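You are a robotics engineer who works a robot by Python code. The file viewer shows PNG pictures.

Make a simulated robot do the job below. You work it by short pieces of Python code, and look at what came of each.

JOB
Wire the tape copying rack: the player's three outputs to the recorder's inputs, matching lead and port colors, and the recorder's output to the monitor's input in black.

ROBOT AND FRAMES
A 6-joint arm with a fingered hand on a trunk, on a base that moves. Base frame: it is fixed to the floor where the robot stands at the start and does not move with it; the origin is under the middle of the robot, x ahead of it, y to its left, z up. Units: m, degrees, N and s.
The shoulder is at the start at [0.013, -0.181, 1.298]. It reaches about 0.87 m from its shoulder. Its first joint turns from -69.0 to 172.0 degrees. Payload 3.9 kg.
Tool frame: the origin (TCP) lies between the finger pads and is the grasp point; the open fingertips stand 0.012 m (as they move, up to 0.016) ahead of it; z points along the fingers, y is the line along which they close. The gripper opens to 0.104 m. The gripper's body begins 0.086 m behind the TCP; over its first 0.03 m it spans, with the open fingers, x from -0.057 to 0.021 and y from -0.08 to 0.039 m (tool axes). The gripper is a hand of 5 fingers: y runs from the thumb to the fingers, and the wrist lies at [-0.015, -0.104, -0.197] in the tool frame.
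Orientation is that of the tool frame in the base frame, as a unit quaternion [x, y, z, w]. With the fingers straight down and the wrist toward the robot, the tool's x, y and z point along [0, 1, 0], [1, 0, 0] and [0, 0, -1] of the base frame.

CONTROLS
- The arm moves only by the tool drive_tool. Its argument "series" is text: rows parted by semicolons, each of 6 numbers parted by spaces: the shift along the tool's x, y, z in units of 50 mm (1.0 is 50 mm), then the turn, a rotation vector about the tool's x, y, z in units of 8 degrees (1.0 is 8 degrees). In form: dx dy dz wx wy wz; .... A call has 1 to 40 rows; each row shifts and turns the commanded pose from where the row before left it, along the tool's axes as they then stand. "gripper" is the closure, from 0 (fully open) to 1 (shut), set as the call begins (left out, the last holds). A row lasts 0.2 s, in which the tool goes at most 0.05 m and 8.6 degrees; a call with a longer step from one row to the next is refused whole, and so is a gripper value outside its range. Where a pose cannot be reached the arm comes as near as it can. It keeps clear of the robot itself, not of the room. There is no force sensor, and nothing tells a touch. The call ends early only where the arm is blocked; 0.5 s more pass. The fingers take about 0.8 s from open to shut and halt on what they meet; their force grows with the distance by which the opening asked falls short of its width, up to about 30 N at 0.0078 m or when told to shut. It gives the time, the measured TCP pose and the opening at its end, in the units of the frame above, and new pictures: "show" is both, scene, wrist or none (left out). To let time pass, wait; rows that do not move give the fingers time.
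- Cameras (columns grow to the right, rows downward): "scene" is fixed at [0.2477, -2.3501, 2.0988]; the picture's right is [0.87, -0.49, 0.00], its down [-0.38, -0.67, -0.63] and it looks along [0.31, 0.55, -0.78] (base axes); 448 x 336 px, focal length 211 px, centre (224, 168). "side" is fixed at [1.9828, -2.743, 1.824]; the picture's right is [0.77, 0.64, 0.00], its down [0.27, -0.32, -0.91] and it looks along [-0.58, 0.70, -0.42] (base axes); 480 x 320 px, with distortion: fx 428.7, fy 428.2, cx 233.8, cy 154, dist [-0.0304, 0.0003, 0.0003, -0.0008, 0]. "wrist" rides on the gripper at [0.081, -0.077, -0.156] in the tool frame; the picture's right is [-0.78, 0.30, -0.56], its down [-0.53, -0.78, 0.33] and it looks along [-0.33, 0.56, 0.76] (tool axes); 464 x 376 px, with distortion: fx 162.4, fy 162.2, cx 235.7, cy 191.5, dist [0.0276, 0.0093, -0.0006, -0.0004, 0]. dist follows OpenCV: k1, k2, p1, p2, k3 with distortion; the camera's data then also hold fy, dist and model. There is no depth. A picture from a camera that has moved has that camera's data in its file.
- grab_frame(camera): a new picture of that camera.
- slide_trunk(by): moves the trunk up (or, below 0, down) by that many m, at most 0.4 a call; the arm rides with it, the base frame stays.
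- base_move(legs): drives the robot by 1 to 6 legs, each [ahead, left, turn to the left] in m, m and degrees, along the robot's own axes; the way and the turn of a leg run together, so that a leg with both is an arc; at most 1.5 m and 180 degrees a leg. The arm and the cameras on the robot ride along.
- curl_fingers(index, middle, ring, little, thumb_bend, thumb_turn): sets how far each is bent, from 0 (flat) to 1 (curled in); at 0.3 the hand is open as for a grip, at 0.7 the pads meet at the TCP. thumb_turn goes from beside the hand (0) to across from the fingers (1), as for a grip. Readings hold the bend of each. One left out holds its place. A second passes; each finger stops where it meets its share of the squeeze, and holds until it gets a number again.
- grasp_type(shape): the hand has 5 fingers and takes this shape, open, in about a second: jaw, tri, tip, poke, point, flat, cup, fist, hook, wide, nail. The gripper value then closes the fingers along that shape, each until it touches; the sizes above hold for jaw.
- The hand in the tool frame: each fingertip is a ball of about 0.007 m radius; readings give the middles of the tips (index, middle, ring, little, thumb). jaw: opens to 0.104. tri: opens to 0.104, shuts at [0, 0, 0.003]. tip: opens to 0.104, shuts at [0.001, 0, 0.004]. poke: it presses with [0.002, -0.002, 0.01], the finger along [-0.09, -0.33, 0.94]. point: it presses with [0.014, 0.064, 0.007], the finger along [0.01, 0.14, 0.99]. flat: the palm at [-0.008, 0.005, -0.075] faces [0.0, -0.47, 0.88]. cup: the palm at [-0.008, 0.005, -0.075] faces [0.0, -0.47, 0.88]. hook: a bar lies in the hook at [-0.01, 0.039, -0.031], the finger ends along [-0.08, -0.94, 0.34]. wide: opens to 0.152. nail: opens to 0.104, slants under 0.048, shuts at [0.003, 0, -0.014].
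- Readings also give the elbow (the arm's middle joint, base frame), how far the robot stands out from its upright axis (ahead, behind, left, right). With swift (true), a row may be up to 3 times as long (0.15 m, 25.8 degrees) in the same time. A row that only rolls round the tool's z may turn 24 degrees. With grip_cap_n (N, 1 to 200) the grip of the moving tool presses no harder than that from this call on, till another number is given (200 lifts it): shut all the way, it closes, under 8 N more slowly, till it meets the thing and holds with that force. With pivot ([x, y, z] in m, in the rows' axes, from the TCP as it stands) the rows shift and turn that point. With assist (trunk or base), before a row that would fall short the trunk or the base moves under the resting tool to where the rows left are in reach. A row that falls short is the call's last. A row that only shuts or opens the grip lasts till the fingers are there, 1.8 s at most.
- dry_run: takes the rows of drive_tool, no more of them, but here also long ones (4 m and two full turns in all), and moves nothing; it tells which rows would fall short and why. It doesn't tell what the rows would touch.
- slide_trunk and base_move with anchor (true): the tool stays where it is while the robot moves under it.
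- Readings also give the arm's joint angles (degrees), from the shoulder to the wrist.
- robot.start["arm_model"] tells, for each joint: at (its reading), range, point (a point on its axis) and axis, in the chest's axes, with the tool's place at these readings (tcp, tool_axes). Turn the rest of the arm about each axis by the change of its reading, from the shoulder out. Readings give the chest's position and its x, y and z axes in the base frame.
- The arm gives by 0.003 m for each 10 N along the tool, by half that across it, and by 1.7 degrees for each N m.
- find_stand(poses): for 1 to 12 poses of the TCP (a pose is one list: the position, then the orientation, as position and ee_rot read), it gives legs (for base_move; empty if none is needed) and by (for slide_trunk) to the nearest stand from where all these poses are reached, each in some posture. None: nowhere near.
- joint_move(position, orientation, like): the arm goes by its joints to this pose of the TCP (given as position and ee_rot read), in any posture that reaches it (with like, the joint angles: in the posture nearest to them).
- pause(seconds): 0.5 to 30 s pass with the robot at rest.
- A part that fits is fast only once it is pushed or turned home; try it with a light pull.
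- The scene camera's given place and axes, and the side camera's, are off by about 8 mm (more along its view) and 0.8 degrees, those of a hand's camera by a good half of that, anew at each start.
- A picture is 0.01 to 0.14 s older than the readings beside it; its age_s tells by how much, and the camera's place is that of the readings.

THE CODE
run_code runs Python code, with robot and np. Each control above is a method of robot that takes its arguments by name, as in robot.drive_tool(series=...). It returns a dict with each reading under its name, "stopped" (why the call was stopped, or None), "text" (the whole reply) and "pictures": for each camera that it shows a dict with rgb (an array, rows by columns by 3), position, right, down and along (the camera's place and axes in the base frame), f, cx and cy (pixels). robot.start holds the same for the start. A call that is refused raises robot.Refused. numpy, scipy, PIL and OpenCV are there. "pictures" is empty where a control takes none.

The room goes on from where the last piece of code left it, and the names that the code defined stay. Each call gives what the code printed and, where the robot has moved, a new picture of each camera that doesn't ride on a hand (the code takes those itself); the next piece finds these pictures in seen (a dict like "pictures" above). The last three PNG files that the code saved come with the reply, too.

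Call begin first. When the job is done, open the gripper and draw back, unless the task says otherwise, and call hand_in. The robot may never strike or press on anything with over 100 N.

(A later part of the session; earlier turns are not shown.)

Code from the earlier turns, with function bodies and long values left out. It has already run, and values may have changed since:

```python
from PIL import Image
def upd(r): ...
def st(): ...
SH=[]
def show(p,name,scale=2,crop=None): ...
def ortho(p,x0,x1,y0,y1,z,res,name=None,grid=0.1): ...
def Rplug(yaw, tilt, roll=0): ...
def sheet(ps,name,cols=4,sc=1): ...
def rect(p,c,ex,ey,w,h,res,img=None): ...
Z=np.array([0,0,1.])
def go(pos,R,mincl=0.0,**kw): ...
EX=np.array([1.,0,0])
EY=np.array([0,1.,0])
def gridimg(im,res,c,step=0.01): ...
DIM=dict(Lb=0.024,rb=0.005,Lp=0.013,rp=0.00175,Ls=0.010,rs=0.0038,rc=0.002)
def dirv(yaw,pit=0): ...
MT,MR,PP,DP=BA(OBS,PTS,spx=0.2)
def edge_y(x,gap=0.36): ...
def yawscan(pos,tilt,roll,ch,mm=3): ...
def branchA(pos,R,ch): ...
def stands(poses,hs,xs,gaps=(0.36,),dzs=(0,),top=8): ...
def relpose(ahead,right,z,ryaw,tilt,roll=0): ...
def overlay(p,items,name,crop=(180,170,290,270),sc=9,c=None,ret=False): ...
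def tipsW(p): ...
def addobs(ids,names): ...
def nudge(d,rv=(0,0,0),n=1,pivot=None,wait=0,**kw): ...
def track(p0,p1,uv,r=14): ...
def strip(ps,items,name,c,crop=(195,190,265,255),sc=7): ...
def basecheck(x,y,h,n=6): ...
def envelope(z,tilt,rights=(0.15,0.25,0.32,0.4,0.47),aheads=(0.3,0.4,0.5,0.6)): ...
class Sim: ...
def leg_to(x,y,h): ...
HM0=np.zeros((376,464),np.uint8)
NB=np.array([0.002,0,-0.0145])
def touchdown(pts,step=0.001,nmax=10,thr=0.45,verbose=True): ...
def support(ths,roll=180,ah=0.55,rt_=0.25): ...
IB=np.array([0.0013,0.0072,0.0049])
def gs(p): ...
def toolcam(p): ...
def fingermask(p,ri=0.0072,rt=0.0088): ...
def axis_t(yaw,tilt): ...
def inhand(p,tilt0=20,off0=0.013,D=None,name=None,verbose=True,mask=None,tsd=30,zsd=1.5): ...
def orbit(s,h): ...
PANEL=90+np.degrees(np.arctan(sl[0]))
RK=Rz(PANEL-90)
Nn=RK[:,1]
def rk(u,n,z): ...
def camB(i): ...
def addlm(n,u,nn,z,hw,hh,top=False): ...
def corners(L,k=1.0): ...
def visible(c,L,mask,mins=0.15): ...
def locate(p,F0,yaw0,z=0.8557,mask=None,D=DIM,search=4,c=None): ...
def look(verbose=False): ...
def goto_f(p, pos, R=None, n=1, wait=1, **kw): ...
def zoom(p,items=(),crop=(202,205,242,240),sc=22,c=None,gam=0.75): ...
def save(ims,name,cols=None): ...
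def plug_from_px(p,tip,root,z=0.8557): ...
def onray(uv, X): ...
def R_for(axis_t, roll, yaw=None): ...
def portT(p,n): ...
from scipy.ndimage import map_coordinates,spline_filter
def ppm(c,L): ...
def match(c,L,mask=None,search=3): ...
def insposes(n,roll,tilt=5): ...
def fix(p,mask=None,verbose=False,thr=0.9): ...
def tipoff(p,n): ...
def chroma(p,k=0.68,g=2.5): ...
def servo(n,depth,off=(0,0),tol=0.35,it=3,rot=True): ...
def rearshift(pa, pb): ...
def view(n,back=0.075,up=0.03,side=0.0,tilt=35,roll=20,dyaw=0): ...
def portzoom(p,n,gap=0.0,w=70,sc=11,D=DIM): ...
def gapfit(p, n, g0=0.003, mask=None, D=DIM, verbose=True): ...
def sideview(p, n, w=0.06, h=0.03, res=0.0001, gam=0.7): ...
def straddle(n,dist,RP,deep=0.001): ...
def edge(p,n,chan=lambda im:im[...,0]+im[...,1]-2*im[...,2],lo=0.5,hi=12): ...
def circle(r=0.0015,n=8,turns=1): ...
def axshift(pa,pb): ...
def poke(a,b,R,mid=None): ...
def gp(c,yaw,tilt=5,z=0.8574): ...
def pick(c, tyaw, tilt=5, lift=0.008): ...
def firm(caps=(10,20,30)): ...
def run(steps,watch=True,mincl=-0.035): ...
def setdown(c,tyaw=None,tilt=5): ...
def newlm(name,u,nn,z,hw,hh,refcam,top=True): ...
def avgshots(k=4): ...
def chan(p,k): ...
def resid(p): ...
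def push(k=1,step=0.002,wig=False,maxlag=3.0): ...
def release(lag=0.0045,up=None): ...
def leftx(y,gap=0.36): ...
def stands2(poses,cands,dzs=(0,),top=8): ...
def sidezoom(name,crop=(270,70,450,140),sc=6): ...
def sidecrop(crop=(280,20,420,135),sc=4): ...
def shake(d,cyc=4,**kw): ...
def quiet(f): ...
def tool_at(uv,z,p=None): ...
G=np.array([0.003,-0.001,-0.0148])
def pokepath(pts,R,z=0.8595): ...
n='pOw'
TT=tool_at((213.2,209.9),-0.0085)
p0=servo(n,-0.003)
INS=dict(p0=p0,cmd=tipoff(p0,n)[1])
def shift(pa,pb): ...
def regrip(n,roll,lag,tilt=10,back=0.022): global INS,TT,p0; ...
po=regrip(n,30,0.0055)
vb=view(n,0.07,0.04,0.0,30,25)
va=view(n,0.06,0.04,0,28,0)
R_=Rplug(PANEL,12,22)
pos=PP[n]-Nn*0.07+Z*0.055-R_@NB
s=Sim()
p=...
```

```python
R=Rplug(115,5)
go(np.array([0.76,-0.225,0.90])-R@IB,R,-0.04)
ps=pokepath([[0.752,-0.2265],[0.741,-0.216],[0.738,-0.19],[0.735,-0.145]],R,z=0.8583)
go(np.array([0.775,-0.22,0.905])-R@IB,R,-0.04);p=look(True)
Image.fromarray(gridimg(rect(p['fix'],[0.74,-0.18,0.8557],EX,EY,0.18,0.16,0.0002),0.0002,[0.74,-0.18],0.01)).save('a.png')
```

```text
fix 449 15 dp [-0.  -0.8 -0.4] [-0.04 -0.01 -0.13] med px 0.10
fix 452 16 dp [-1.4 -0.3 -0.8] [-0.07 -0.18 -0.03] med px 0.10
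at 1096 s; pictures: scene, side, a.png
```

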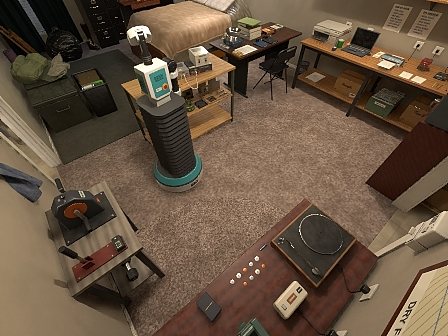

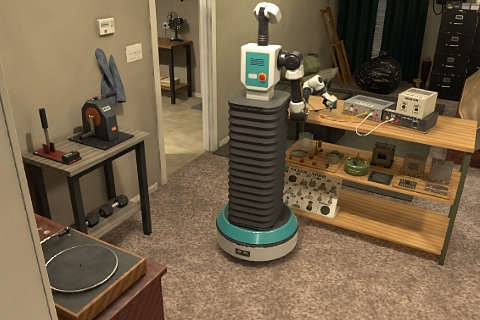

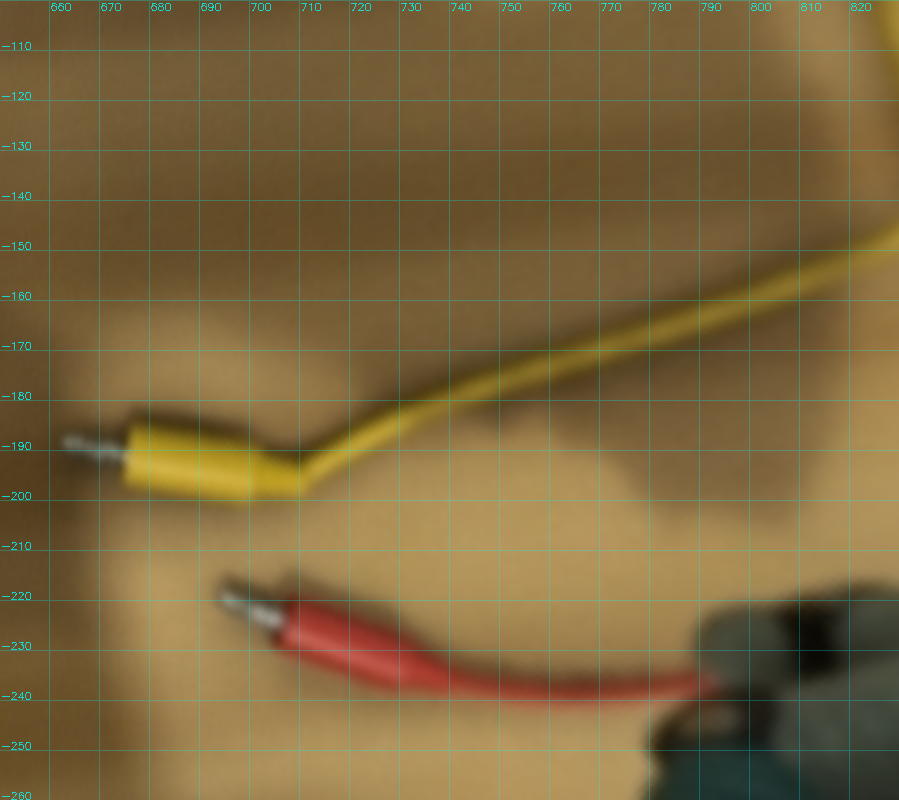

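```python
ps=pokepath([[0.692,-0.2075],[0.697,-0.155]],R,z=0.8593)
nudge([0,0,0.02])
upd(robot.grasp_type(shape='nail'))
upd(robot.drive_tool(series='0 0 0 0 0 0',gripper=0.78,grip_cap_n=5))
F=np.array([0.7075,-0.2252,0.8557]);yw=159
go(*gp(F-dirv(np.radians(yw))*0.04,yw,7.5,z=0.89),-0.04);p=look(True);st()
Image.fromarray(gridimg(rect(p['fix'],[0.72,-0.19,0.8557],EX,EY,0.18,0.16,0.0002),0.0002,[0.72,-0.19],0.01)).save('a.png')
F,yw=locate(p,F,yw,mask=np.maximum(HM0,fingermask(p)),search=0)
overlay(p,[(F,dirv(np.radians(yw)))],'b',crop=(170,160,290,280),sc=5,c=p['fix'])
```

```text
would fall short: row 2 (row 2: the arm would meet the robot's body; short by 0.027 m and 0.0 degrees; another posture of the arm reaches the last pose; with assist the robot looks for a place from which the rows are in reach)
fix 453 14 dp [ 0.3 -0.9 -0.2] [ 0.01 -0.07 -0.09] med px 0.07
t 1104.3 pos [0.7458, -0.2391, 0.8751] q [0.182, 0.981, 0.012, -0.064] w 0.023 J [-14.8, 19.8, 0.0, 123.5, -3.9, -76.9, 51.3] elbow [0.8221, -0.6386, 0.9902]
F [ 0.7063 -0.224   0.8557] yaw 157.1 rms 4.7 frac 1.00
at 1104 s; pictures: scene, side, a.png, b.png
```

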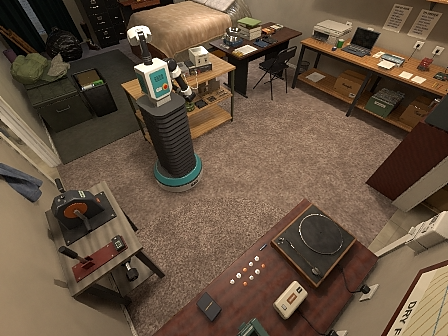

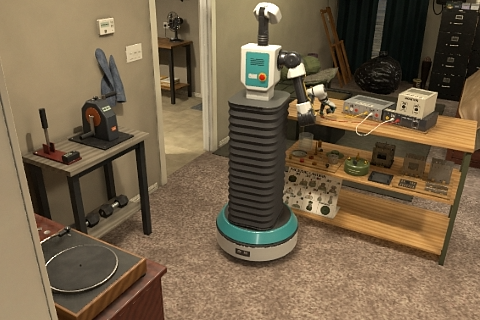

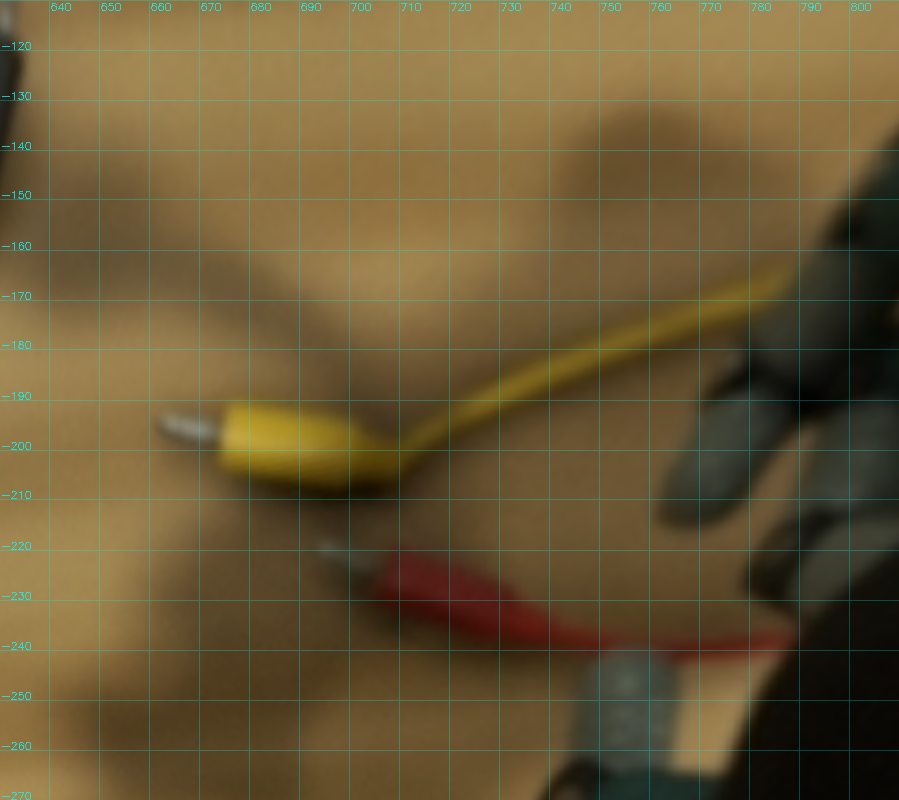

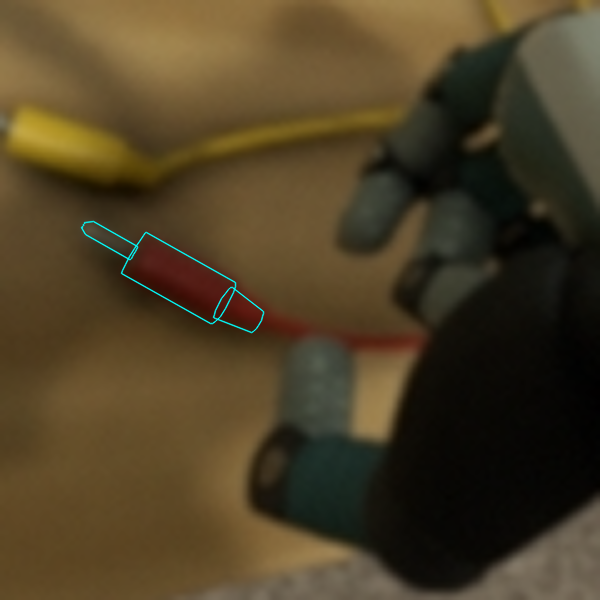

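```python
nudge([0,0,0.02]);upd(robot.grasp_type(shape='poke'))
R=Rplug(135,5)
s=Sim();s.base(0.48,-0.725,105,True).arm(np.array([0.715,-0.225,0.895])-R@IB,R)
run(s.steps,watch=False);p=look(True)
Image.fromarray(gridimg(rect(p['fix'],[0.70,-0.2,0.8557],EX,EY,0.1,0.08,0.00012),0.00012,[0.70,-0.2],0.01)).save('a.png')
```

```text
anch m 18 cl 0.017 [-12  34 119   9 -75  55] tcp [ 0.747 -0.242  0.897] base [  0.48   -0.725 105.   ] gap 0.385 ahead/right [0.4  0.38]
arm m 24 cl 0.017 [  2   9 111 -20 -91  59] tcp [ 0.711 -0.231  0.9  ] base [  0.48   -0.725 105.   ] gap 0.385 ahead/right [0.42 0.35]
base 1108.5 [0.7453, -0.2398, 0.8962] [0.4861, -0.7218, 104.8] gap 3.0 [-12  34   0 120   8 -75  55]
arm 1110.0 [0.7108, -0.2307, 0.8995] [0.4863, -0.7217, 104.8] gap 3.0 [  3   9   0 112 -21 -91  58]
fix 456 18 dp [ 0.4 -0.4  0.1] [-0.07  0.03 -0.15] med px 0.07
at 1110 s; pictures: scene, side, a.png
```

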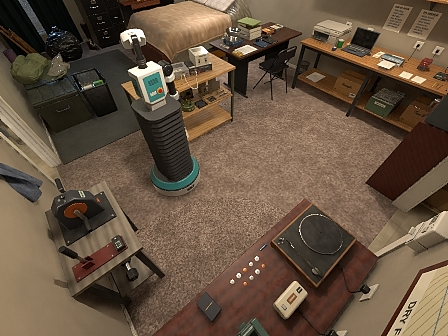

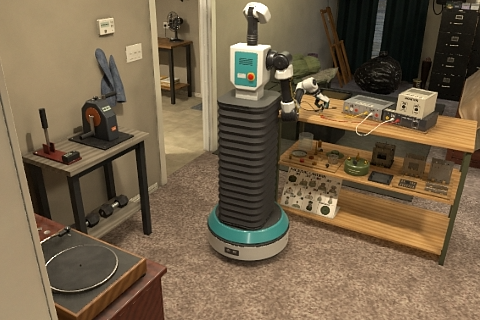

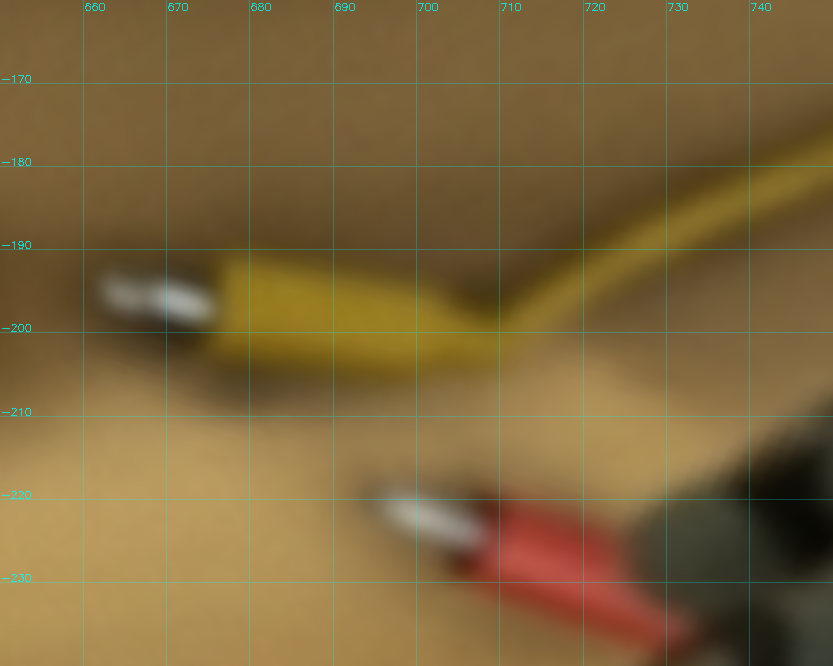

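```python
ps=pokepath([[0.6855,-0.2125],[0.693,-0.198],[0.698,-0.17],[0.702,-0.12]],R,z=0.8593)
go(np.array([0.75,-0.2,0.915])-R@IB,R,-0.04);p=look(True);upd(robot.pause(seconds=3));p2=look()
save([gridimg(rect(q['fix'],[0.72,-0.16,0.8557],EX,EY,0.18,0.2,0.0003),0.0003,[0.72,-0.16],0.02) for q in (p,p2)],'a');save([zoom(q,crop=(170,160,290,280),sc=4) for q in ps],'b')
```

```text
fix 457 17 dp [-0.3  0.6 -0.6] [ 0.02  0.02 -0.12] med px 0.08
fix 460 17 dp [-0.2 -1.1 -0.7] [-0.09  0.01 -0.14] med px 0.07
at 1125 s; pictures: scene, side, a.png, b.png
```

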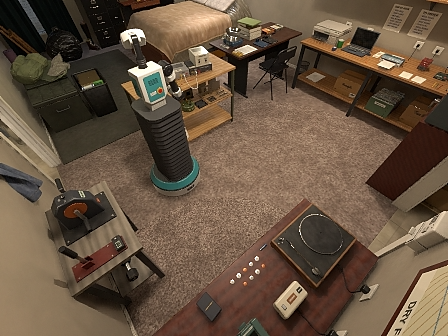

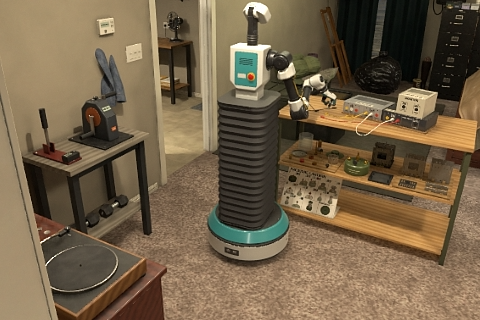

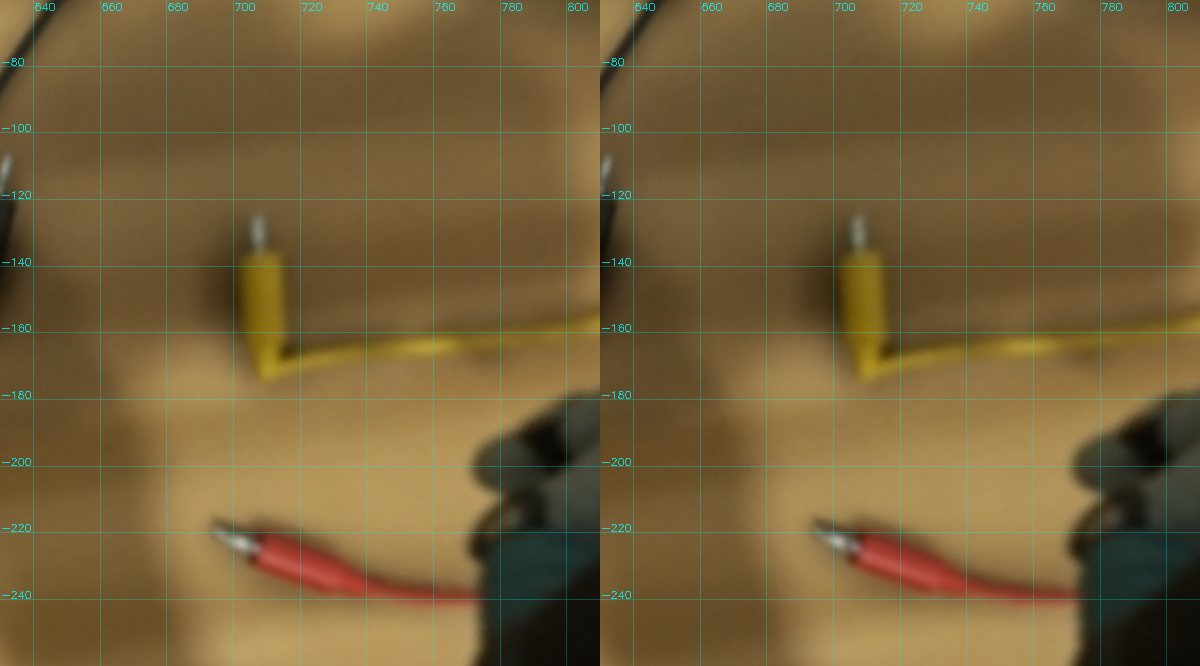

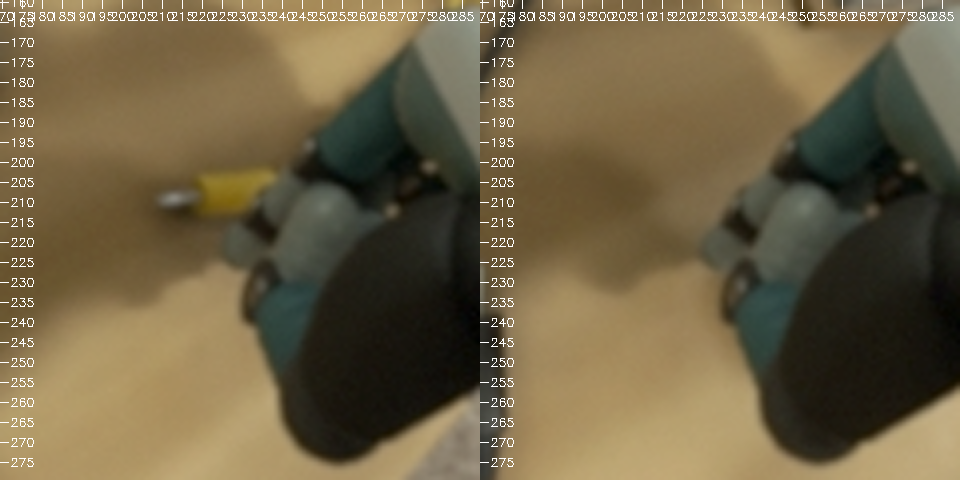

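```python
upd(robot.grasp_type(shape='nail'))
upd(robot.drive_tool(series='0 0 0 0 0 0',gripper=0.78,grip_cap_n=5))
F=np.array([0.7068,-0.2245,0.8557]);yw=157.5
r=go(*gp(F-dirv(np.radians(yw))*0.036,yw,7.5,z=0.885),-0.04);assert r is not None
p=look(True)
F1,yw1=locate(p,F,yw,mask=np.maximum(HM0,fingermask(p)),search=0)
assert np.linalg.norm(F1-F)<0.002 and abs(yw1-yw)<4
F=(F+F1)/2;yw=(yw+yw1)/2
ps=list(pick(F-dirv(np.radians(yw))*0.017,yw,tilt=7.5))
ps.append(firm((10,20)))
save([zoom(q,crop=(200,190,270,250),sc=6) for q in ps],'c',2)
o=stands(insposes('pOr',30,8),range(85,125,5),np.arange(0.46,0.76,0.03),gaps=(0.355,),top=8)
```

```text
fix 462 14 dp [1.  0.1 0.2] [-0.03  0.14 -0.17] med px 0.08
F [ 0.707  -0.2243  0.8557] yaw 158.7 rms 4.6 frac 1.00
fix 463 13 dp [ 0.5 -0.7  0.9] [0.14 0.06 0.05] med px 0.10
hover err [-0.6  0.3 -0.7]
('gap 23.1', [0.0039, 0.0095, -0.0141], [0.0027, -0.0135, -0.0162])
('gap 22.2', [0.0044, 0.0085, -0.0123], [0.0017, -0.0134, -0.0147])
10 ('gap 22.6', [0.005, 0.0089, -0.0131], [0.0017, -0.0134, -0.0147])
20 ('gap 20.8', [0.0035, 0.0085, -0.0135], [0.0023, -0.0121, -0.016])
(31, 110, 0.55, -0.683, 0, [[21, 51, 58, 39, -84, 94], [-5, 64, 80, 57, -76, 110]], 0.072)
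(30, 110, 0.52, -0.688, 0, [[30, 50, 45, 36, -80, 86], [0, 63, 72, 56, -77, 103]], 0.072)
(29, 105, 0.55, -0.683, 0, [[33, 42, 51, 28, -85, 88], [12, 51, 74, 42, -86, 101]], 0.072)
(29, 110, 0.58, -0.678, 0, [[16, 51, 67, 40, -86, 101], [-8, 65, 86, 56, -77, 116]], 0.072)
(27, 105, 0.58, -0.678, 0, [[28, 41, 61, 29, -88, 94], [9, 51, 81, 42, -88, 106]], 0.072)
(27, 110, 0.61, -0.673, 0, [[13, 50, 75, 40, -88, 106], [-9, 63, 92, 54, -79, 121]], 0.072)
(25, 100, 0.55, -0.683, 0, [[43, 35, 41, 19, -83, 83], [23, 41, 68, 31, -90, 93]], 0.072)
(24, 105, 0.61, -0.673, 0, [[24, 40, 68, 29, -91, 99], [7, 49, 87, 40, -91, 110]], 0.072)
at 1136 s; pictures: scene, side, c.png
```

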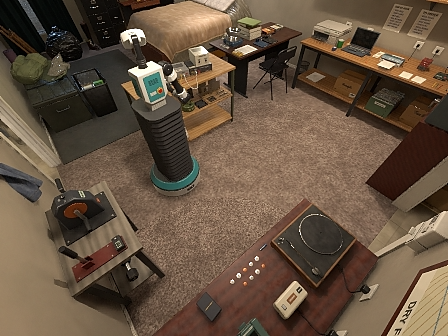

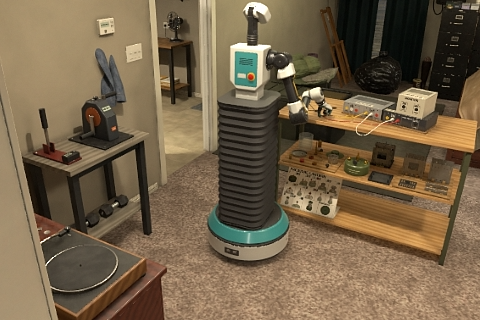

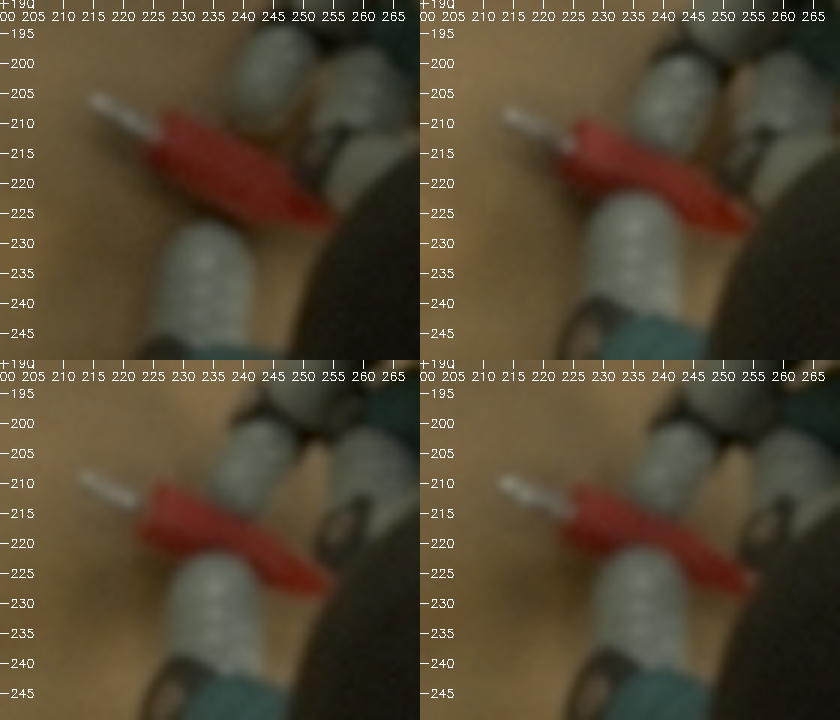

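```python
n='pOr';TT=np.array([0.032,-0.004,-0.0085]);a_=axis_t(np.radians(-2),np.radians(8));RI=R_for(a_,30)
s=Sim();s.arm(*gp([0.73,-0.23],152,8,z=0.90)).arm(*gp([0.84,-0.22],128,10,z=0.955)).arm(*gp([0.92,-0.2],108,12,z=0.96)).base(0.58,-0.68,105,True).arm(PP[n]-Nn*0.055+Z*0.04-RI@TT,RI)
assert s.ok
pp=run(s.steps);firm((30,));p=look(True);print(tipoff(p,n));show(p,'b',2);sheet(pp[1:3],'c',2)
F_,a_=inhand(chan(p,1),8,0.016,tsd=0.3,zsd=0.5)
save([zoom(p,[(F_,a_)],crop=(205,198,255,236),sc=12),zoom(p,[],crop=(205,198,255,236),sc=12)],'a')
```

```text
arm m 29 cl -0.026 [ -6  21 115  -2 -79  53] tcp [ 0.73  -0.23   0.885] base [  0.486  -0.722 104.8  ] gap 0.382 ahead/right [0.41 0.36]
arm m 27 cl 0.009 [ -9  46 116  10 -87  87] tcp [ 0.84 -0.22  0.94] base [  0.486  -0.722 104.8  ] gap 0.382 ahead/right [0.4  0.47]
arm m 26 cl 0.061 [ -5  52 105  14 -89 102] tcp [ 0.92  -0.199  0.945] base [  0.486  -0.722 104.8  ] gap 0.382 ahead/right [0.39 0.55]
anch m 12 cl 0.065 [  -3   33  117   -4 -103   95] tcp [ 0.92  -0.199  0.945] base [  0.58  -0.68 105.  ] gap 0.357 ahead/right [0.38 0.45]
arm m 12 cl 0.043 [  3  60  90  51 -90 114] tcp [ 1.022 -0.156  0.923] base [  0.58  -0.68 105.  ] gap 0.357 ahead/right [0.39 0.56]
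arm 1136.7 [0.7307, -0.2298, 0.8846] [0.4863, -0.7217, 104.8] gap 20.6 [ -6  23   0 116  -1 -79  55]
arm 1138.6 [0.8398, -0.2213, 0.9414] [0.4863, -0.7217, 104.8] gap 20.6 [-10  49   0 118  12 -87  90]
off by 0.003398385556028711 0.747793793233699 time: 1140.0
position: [0.9193, -0.1958, 0.9443]
ee_rot: [0.582, 0.805, 0.064, -0.09]
gripper_width: 0.0053
shape: nail
bend: [0.75, 1.0, 1.0, 1.0, 0.5, 1.0]
fingertips: [[0.0035, 0.0085, -0.0135], [-0.009, -0.0024, -0.0578], [-0.025, -0.0038, -0.066], [-0.0371, -0.0062, -0.0711], [0.0023, -0.0121, -0.016]]
joint angles: [-6.5, 54.9, 0.0, 106.0, 15.6, -87.8, 104.0]
elbow: [0.9119, -0.5867, 1.1029]
arm 1140.0 [0.9193, -0.1958, 0.9443] [0.4863, -0.7217, 104.8] gap 20.6 [ -6  55   0 106  16 -88 104]
base 1142.8 [0.9166, -0.1967, 0.945] [0.5786, -0.6762, 105.5] gap 20.3 [  -4   35    0  118   -2 -103   97]
arm 1144.9 [1.0239, -0.1553, 0.9235] [0.5785, -0.6763, 105.5] gap 20.5 [  1  63   0  91  54 -88 116]
30 ('gap 20.1', [0.0035, 0.0085, -0.0135], [0.0037, -0.0114, -0.0163])
fix 475 8 dp [-0.8 -0.1  0.4] [ 0.01 -0.08 -0.05] med px 0.07
[  0.6 -54.6  40.8]
475 along 15.6 y -0.4 out 3.1 yaw 1.1 tilt 7.8 sd [0.2 0.2 0.4 0.3 0.3] rms 11.7 tip [ 0.0319 -0.0006 -0.0076]
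at 1146 s; pictures: scene, side, b.png, c.png, a.png
```

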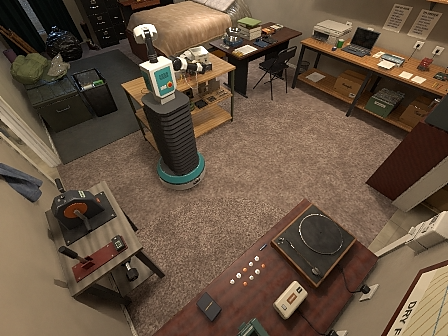

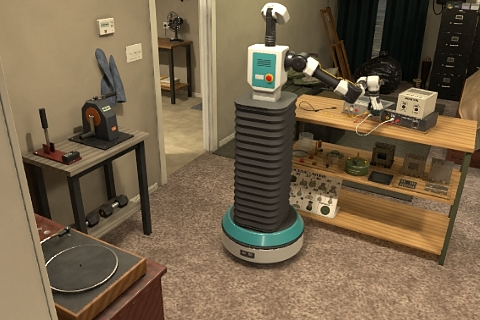

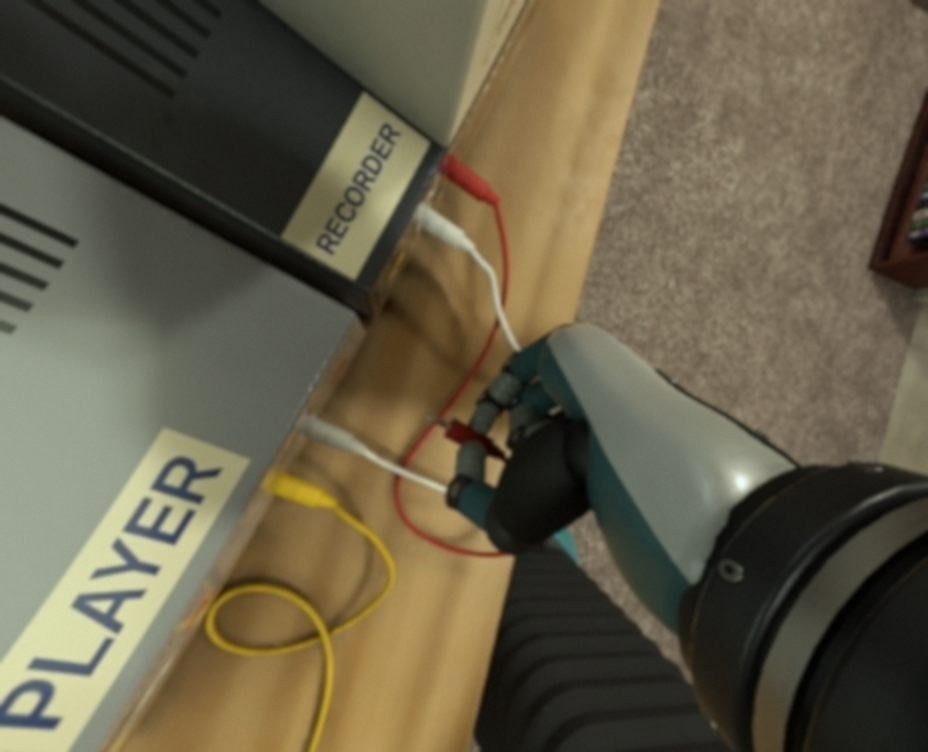

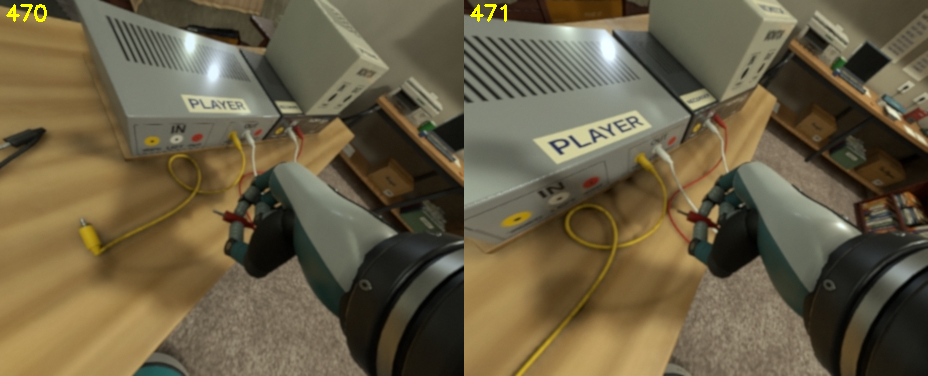

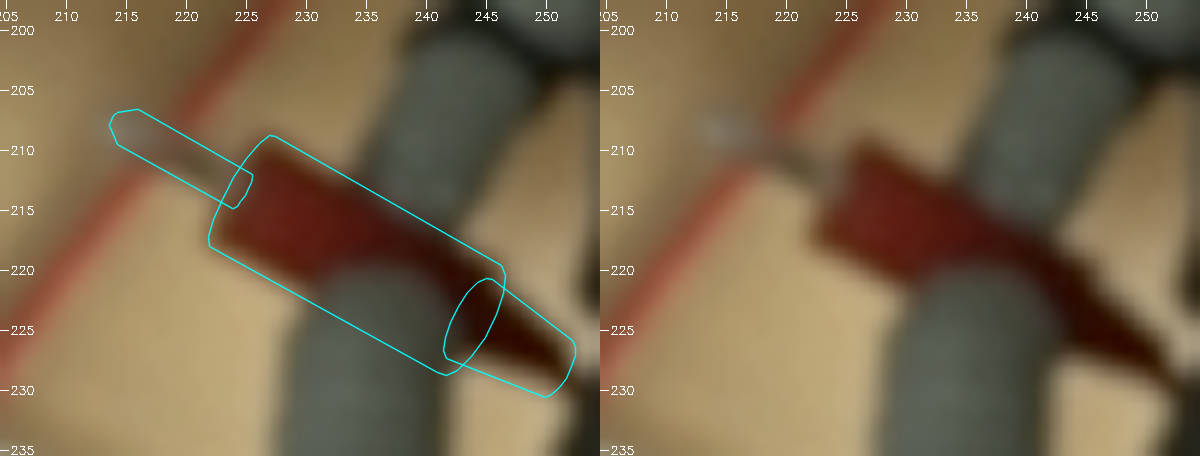

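```python
TT=tool_at((213.6,207.7),-0.0085);print(TT);a_=axis_t(np.radians(0.5),np.radians(8));RI=R_for(a_,30)
go(PP[n]-Nn*0.024+Z*0.012-RI@TT,RI,-0.03);p=look(True);print(tipoff(p,n))
pq=servo(n,-0.014,it=2)
save([zoom(q,[(TT-a_*DIM['Lp'],a_)],crop=(205,198,255,236),sc=12) for q in (p,pq)],'a');show(pq,'b',2)
```

```text
[ 0.0325 -0.0016 -0.0085]
fix 476 8 dp [-0.3 -0.4  0.9] [ 0.02 -0.1  -0.1 ] med px 0.06
[ -0.9 -24.   12.8]
  servo 477 7 [  0.7 -14.1  -0. ]
  servo 478 8 [  0.3 -13.5   0. ]
at 1150 s; pictures: scene, side, a.png, b.png
```

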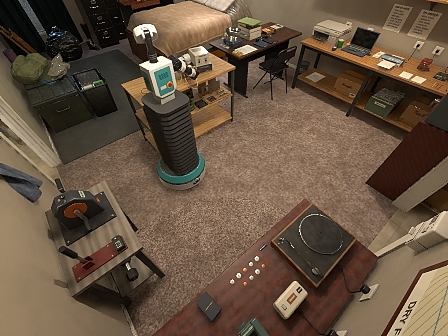

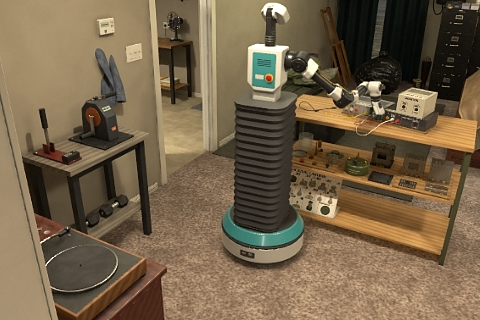

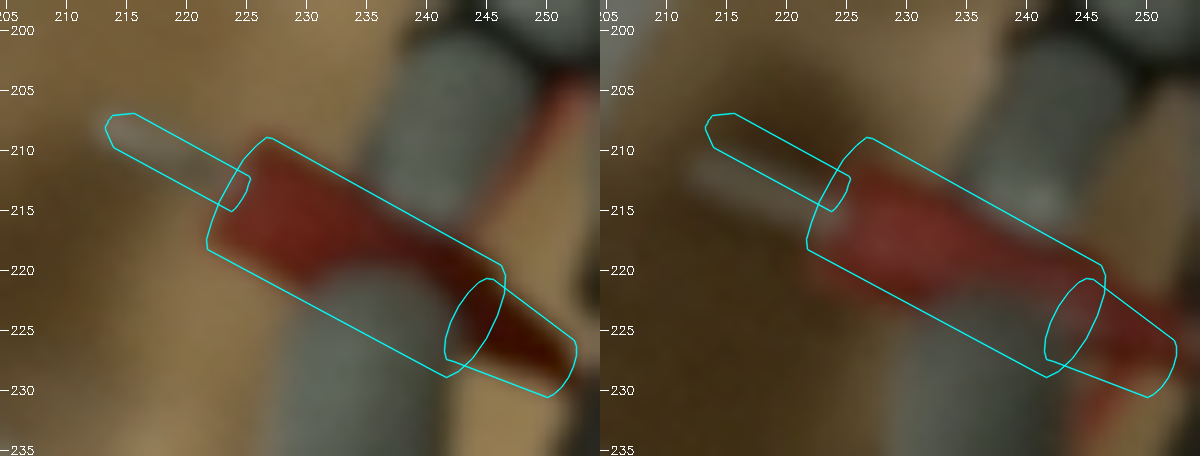

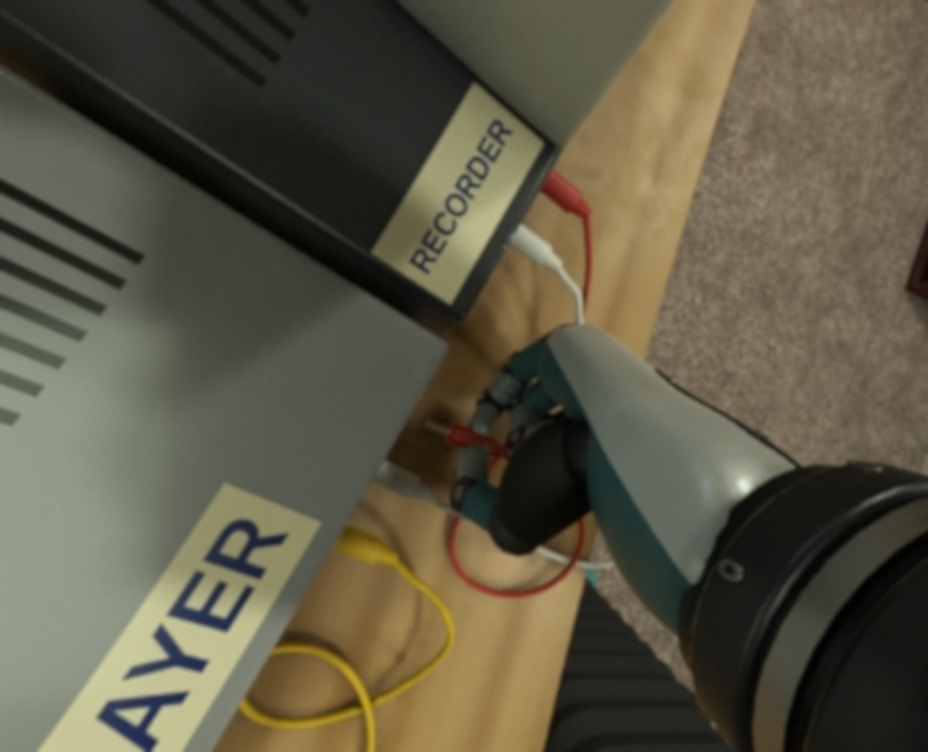

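```python
TT=tool_at((212.5,211.5),-0.0085);print(TT);a_=axis_t(np.radians(-7.5),np.radians(8));RI=R_for(axis_t(np.radians(-3),np.radians(8)),30)
pq=servo(n,-0.010,it=3)
save([zoom(q,[(TT-a_*DIM['Lp'],a_)],crop=(205,198,255,236),sc=12) for q in (SH[478],pq)],'a');print(gs(pq))
```

```text
[ 0.0318 -0.006  -0.0085]
  servo 479 7 [ -0.4 -10.1  -0.4]
  servo 480 7 [ 0.1 -9.8 -0.5]
  servo 481 7 [  0.  -10.5   0.5]
('gap 20.8', [0.0035, 0.0085, -0.0135], [0.0029, -0.0123, -0.0146])
at 1154 s; pictures: scene, side, a.png
```

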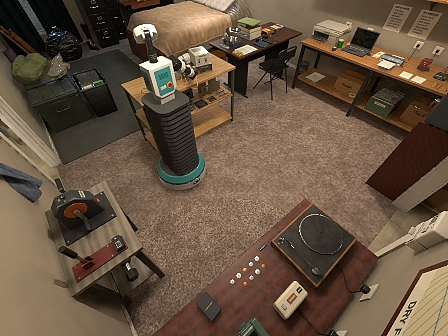

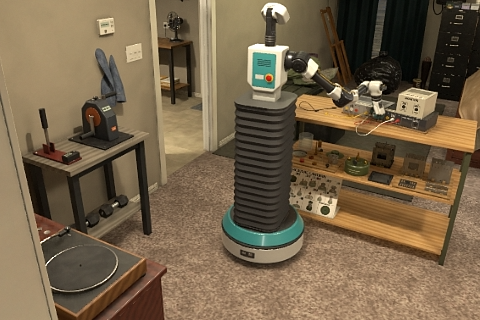

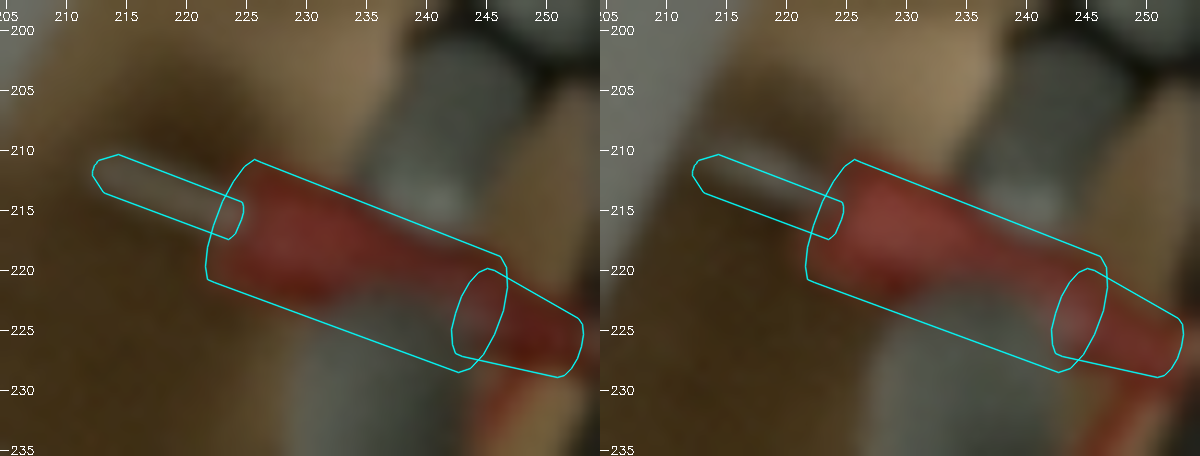

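```python
TT=tool_at((212.8,210.1),-0.0085);print(TT);a_=axis_t(np.radians(-4.5),np.radians(8))
p0=servo(n,-0.003,rot=False,tol=0.45)
INS=dict(p0=p0,cmd=tipoff(p0,n)[1])
p=push(3,maxlag=1.9)
save([zoom(q,[(TT-a_*DIM['Lp'],a_)],crop=(205,198,255,236),sc=12) for q in (p0,p)],'a')
```

```text
[ 0.0322 -0.0045 -0.0085]
  servo 482 6 [ 0.5 -3.4 -0.4]
  servo 483 6 [ 0.  -2.6  0.4]
484 6 cmd -0.6 tip [-0.1 -0.8  0.5] lag 0.2 plug shift px [0.3 0.2] gap 19.9
485 6 cmd 1.4 tip [ 0.2 -0.4  0.1] lag 1.8 plug shift px [0.6 0.4] gap 19.8
486 6 cmd 3.4 tip [ 0.6  0.3 -0.3] lag 3.1 plug shift px [1.  0.6] gap 19.8
at 1160 s; pictures: scene, side, a.png
```

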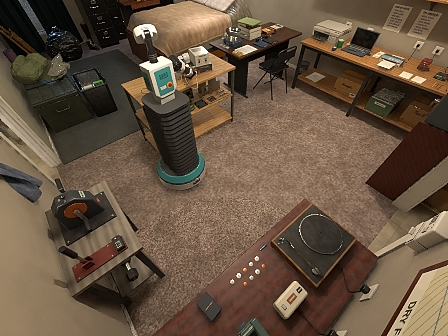

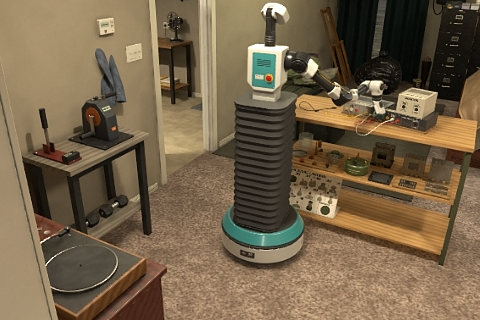

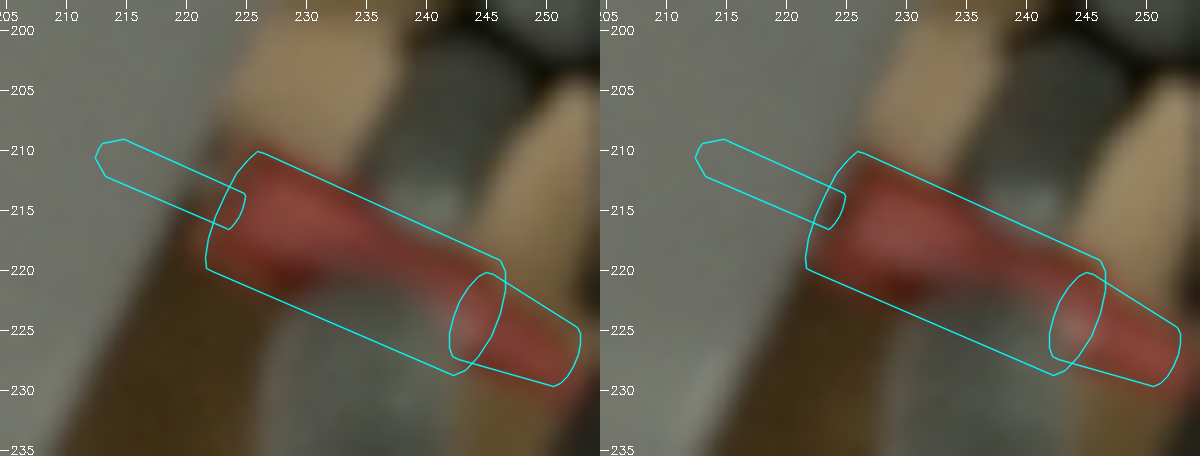

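```python
nudge(-Nn*0.0125,n=4,wait=1);pq=look(True);print(tipoff(pq,n),gs(pq))
save([zoom(q,[(TT-a_*DIM['Lp'],a_)],crop=(205,198,255,236),sc=12,gam=0.6) for q in (p0,pq)],'a');show(pq,'b',4,(170,150,330,320))
```

```text
fix 487 6 dp [-1.  -0.4  0.5] [ 0.01 -0.24 -0.15] med px 0.05
[-0.3 -8.5  0.1] ('gap 19.8', [0.0035, 0.0085, -0.0135], [0.0021, -0.0112, -0.0148])
at 1162 s; pictures: scene, side, a.png, b.png
```

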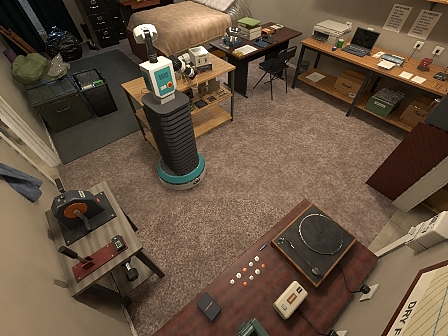

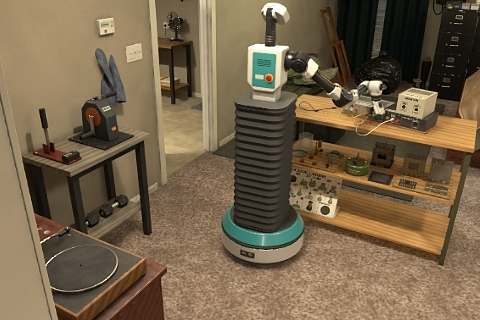

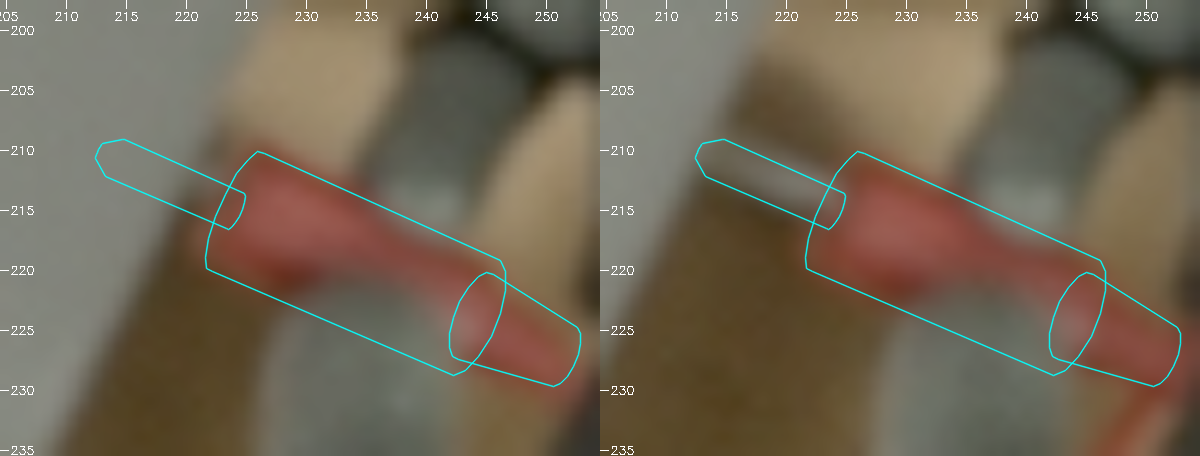

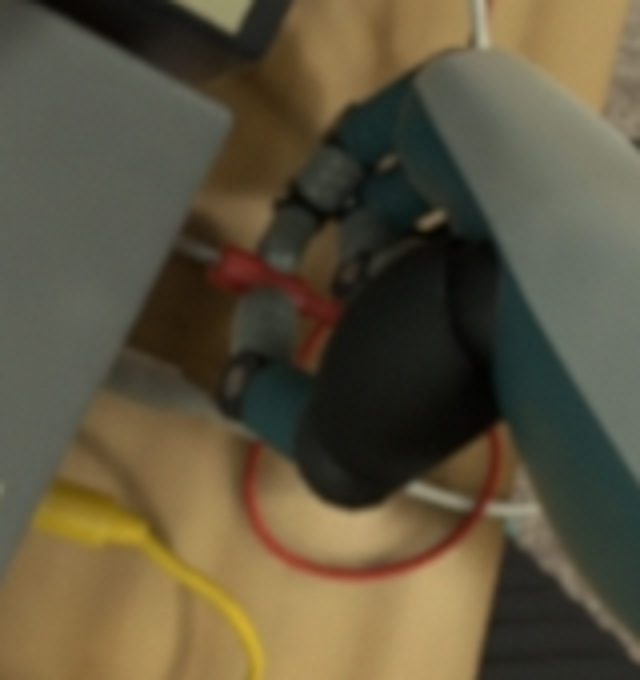

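```python
def redness(p):
    im=p['rgb'].astype(float);v=(im[...,0]-1.3*im[...,1])*2.5+60;q=dict(p);q['rgb']=np.clip(np.dstack([v]*3),0,255).astype('u1');return q
def perp_profile(q,c,L=11):
    # centroid of the plug's colour across its axis at image point c
    pn=np.array([-0.43,0.90]);ax=np.array([0.9,0.43]);t=np.arange(-L,L+0.01,0.25)
    v=np.mean([map_coordinates(q['rgb'][...,0].astype(float),[(c[1]+k*ax[1])+t*pn[1],(c[0]+k*ax[0])+t*pn[0]],order=1) for k in (-1,0,1)],0)
    lo=np.percentile(v,25);w=np.clip(v-lo-0.25*(v.max()-lo),0,None);w=np.minimum(w,0.35*(v.max()-lo));return float((w*t).sum()/w.sum())
def tipshift(pa,pb,f=redness):
    d=[perp_profile(f(pb),c,8)-perp_profile(f(pa),c,8) for c in ((227,216),(247.5,224.5))]
    return np.round(d,2),d[0]+(d[0]-d[1])*15.6/22.2
for i in (478,481,483,486): print(i,tipshift(pq,SH[i]))
goto_f(pq,PP[n]-Nn*0.003-pq['fR']@TT,None,n=7);p0=look();print(tipoff(p0,n),tipshift(pq,p0))
save([zoom(q,[(TT-a_*DIM['Lp'],a_)],crop=(205,198,255,236),sc=12,gam=0.6) for q in (pq,p0)],'a')
```

```text
478 (array([ 0.49, -0.84]), 1.4163508190915417)
481 (array([-0.22,  0.04]), -0.40736512583423257)
483 (array([-0.53,  0.65]), -1.3627138494045044)
486 (array([ 0.09, -0.01]), 0.15878415285031156)
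[-0.  -3.2  0.1] (array([-0.62,  1.01]), -1.7687338118809495)
at 1164 s; pictures: scene, side, a.png
```

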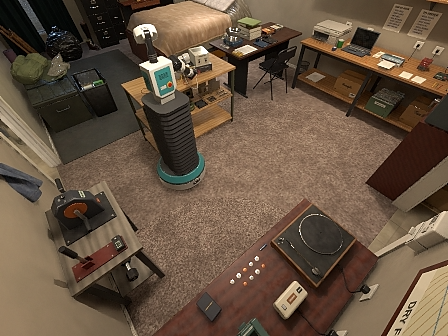

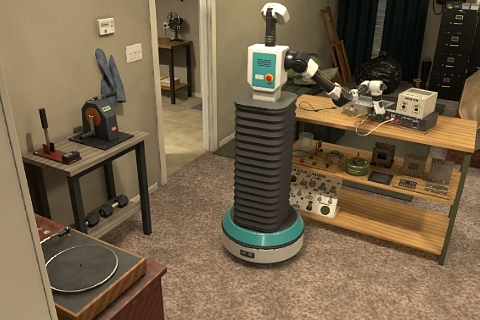

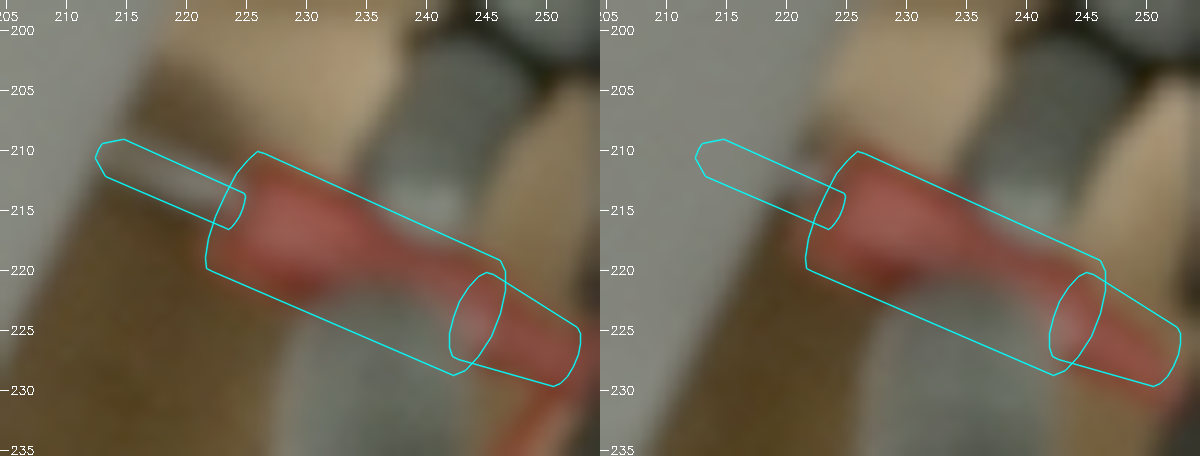

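```python
TTq=np.array([0.0326,-0.0041,-0.0085])
for k in range(3):
    d=tipshift(pq,p0)[1];TT=TTq+np.array([0,-d/0.86e3,0]);e=tipoff(p0,n);print('TT',TT,e)
    if abs(e[0])<0.45 and abs(e[2])<0.45: break
    goto_f(p0,PP[n]-Nn*0.0028-p0['fR']@TT,None,n=3);p0=look()
INS=dict(p0=p0,cmd=tipoff(p0,n)[1])
p=push(3,maxlag=1.7);print(tipshift(pq,p))
```

```text
TT [ 0.0326 -0.002  -0.0085] [ 2.1 -2.9 -1.1]
TT [ 0.0326 -0.0031 -0.0085] [-0.4 -2.6  0.5]
TT [ 0.0326 -0.0032 -0.0085] [-0.5 -3.1  0.3]
492 7 cmd -0.8 tip [-0.3 -1.1  0.2] lag 0.3 plug shift px [0.5 0.5] gap 20.7
493 7 cmd 1.2 tip [ 0.4  0.1 -0. ] lag 1.1 plug shift px [1.  0.9] gap 20.7
494 6 cmd 3.2 tip [ 0.8  0.5 -0.5] lag 2.7 plug shift px [0.1 0.2] gap 20.7
(array([0.03, 0.35]), -0.2019487553560016)
at 1172 s; pictures: scene, side
```

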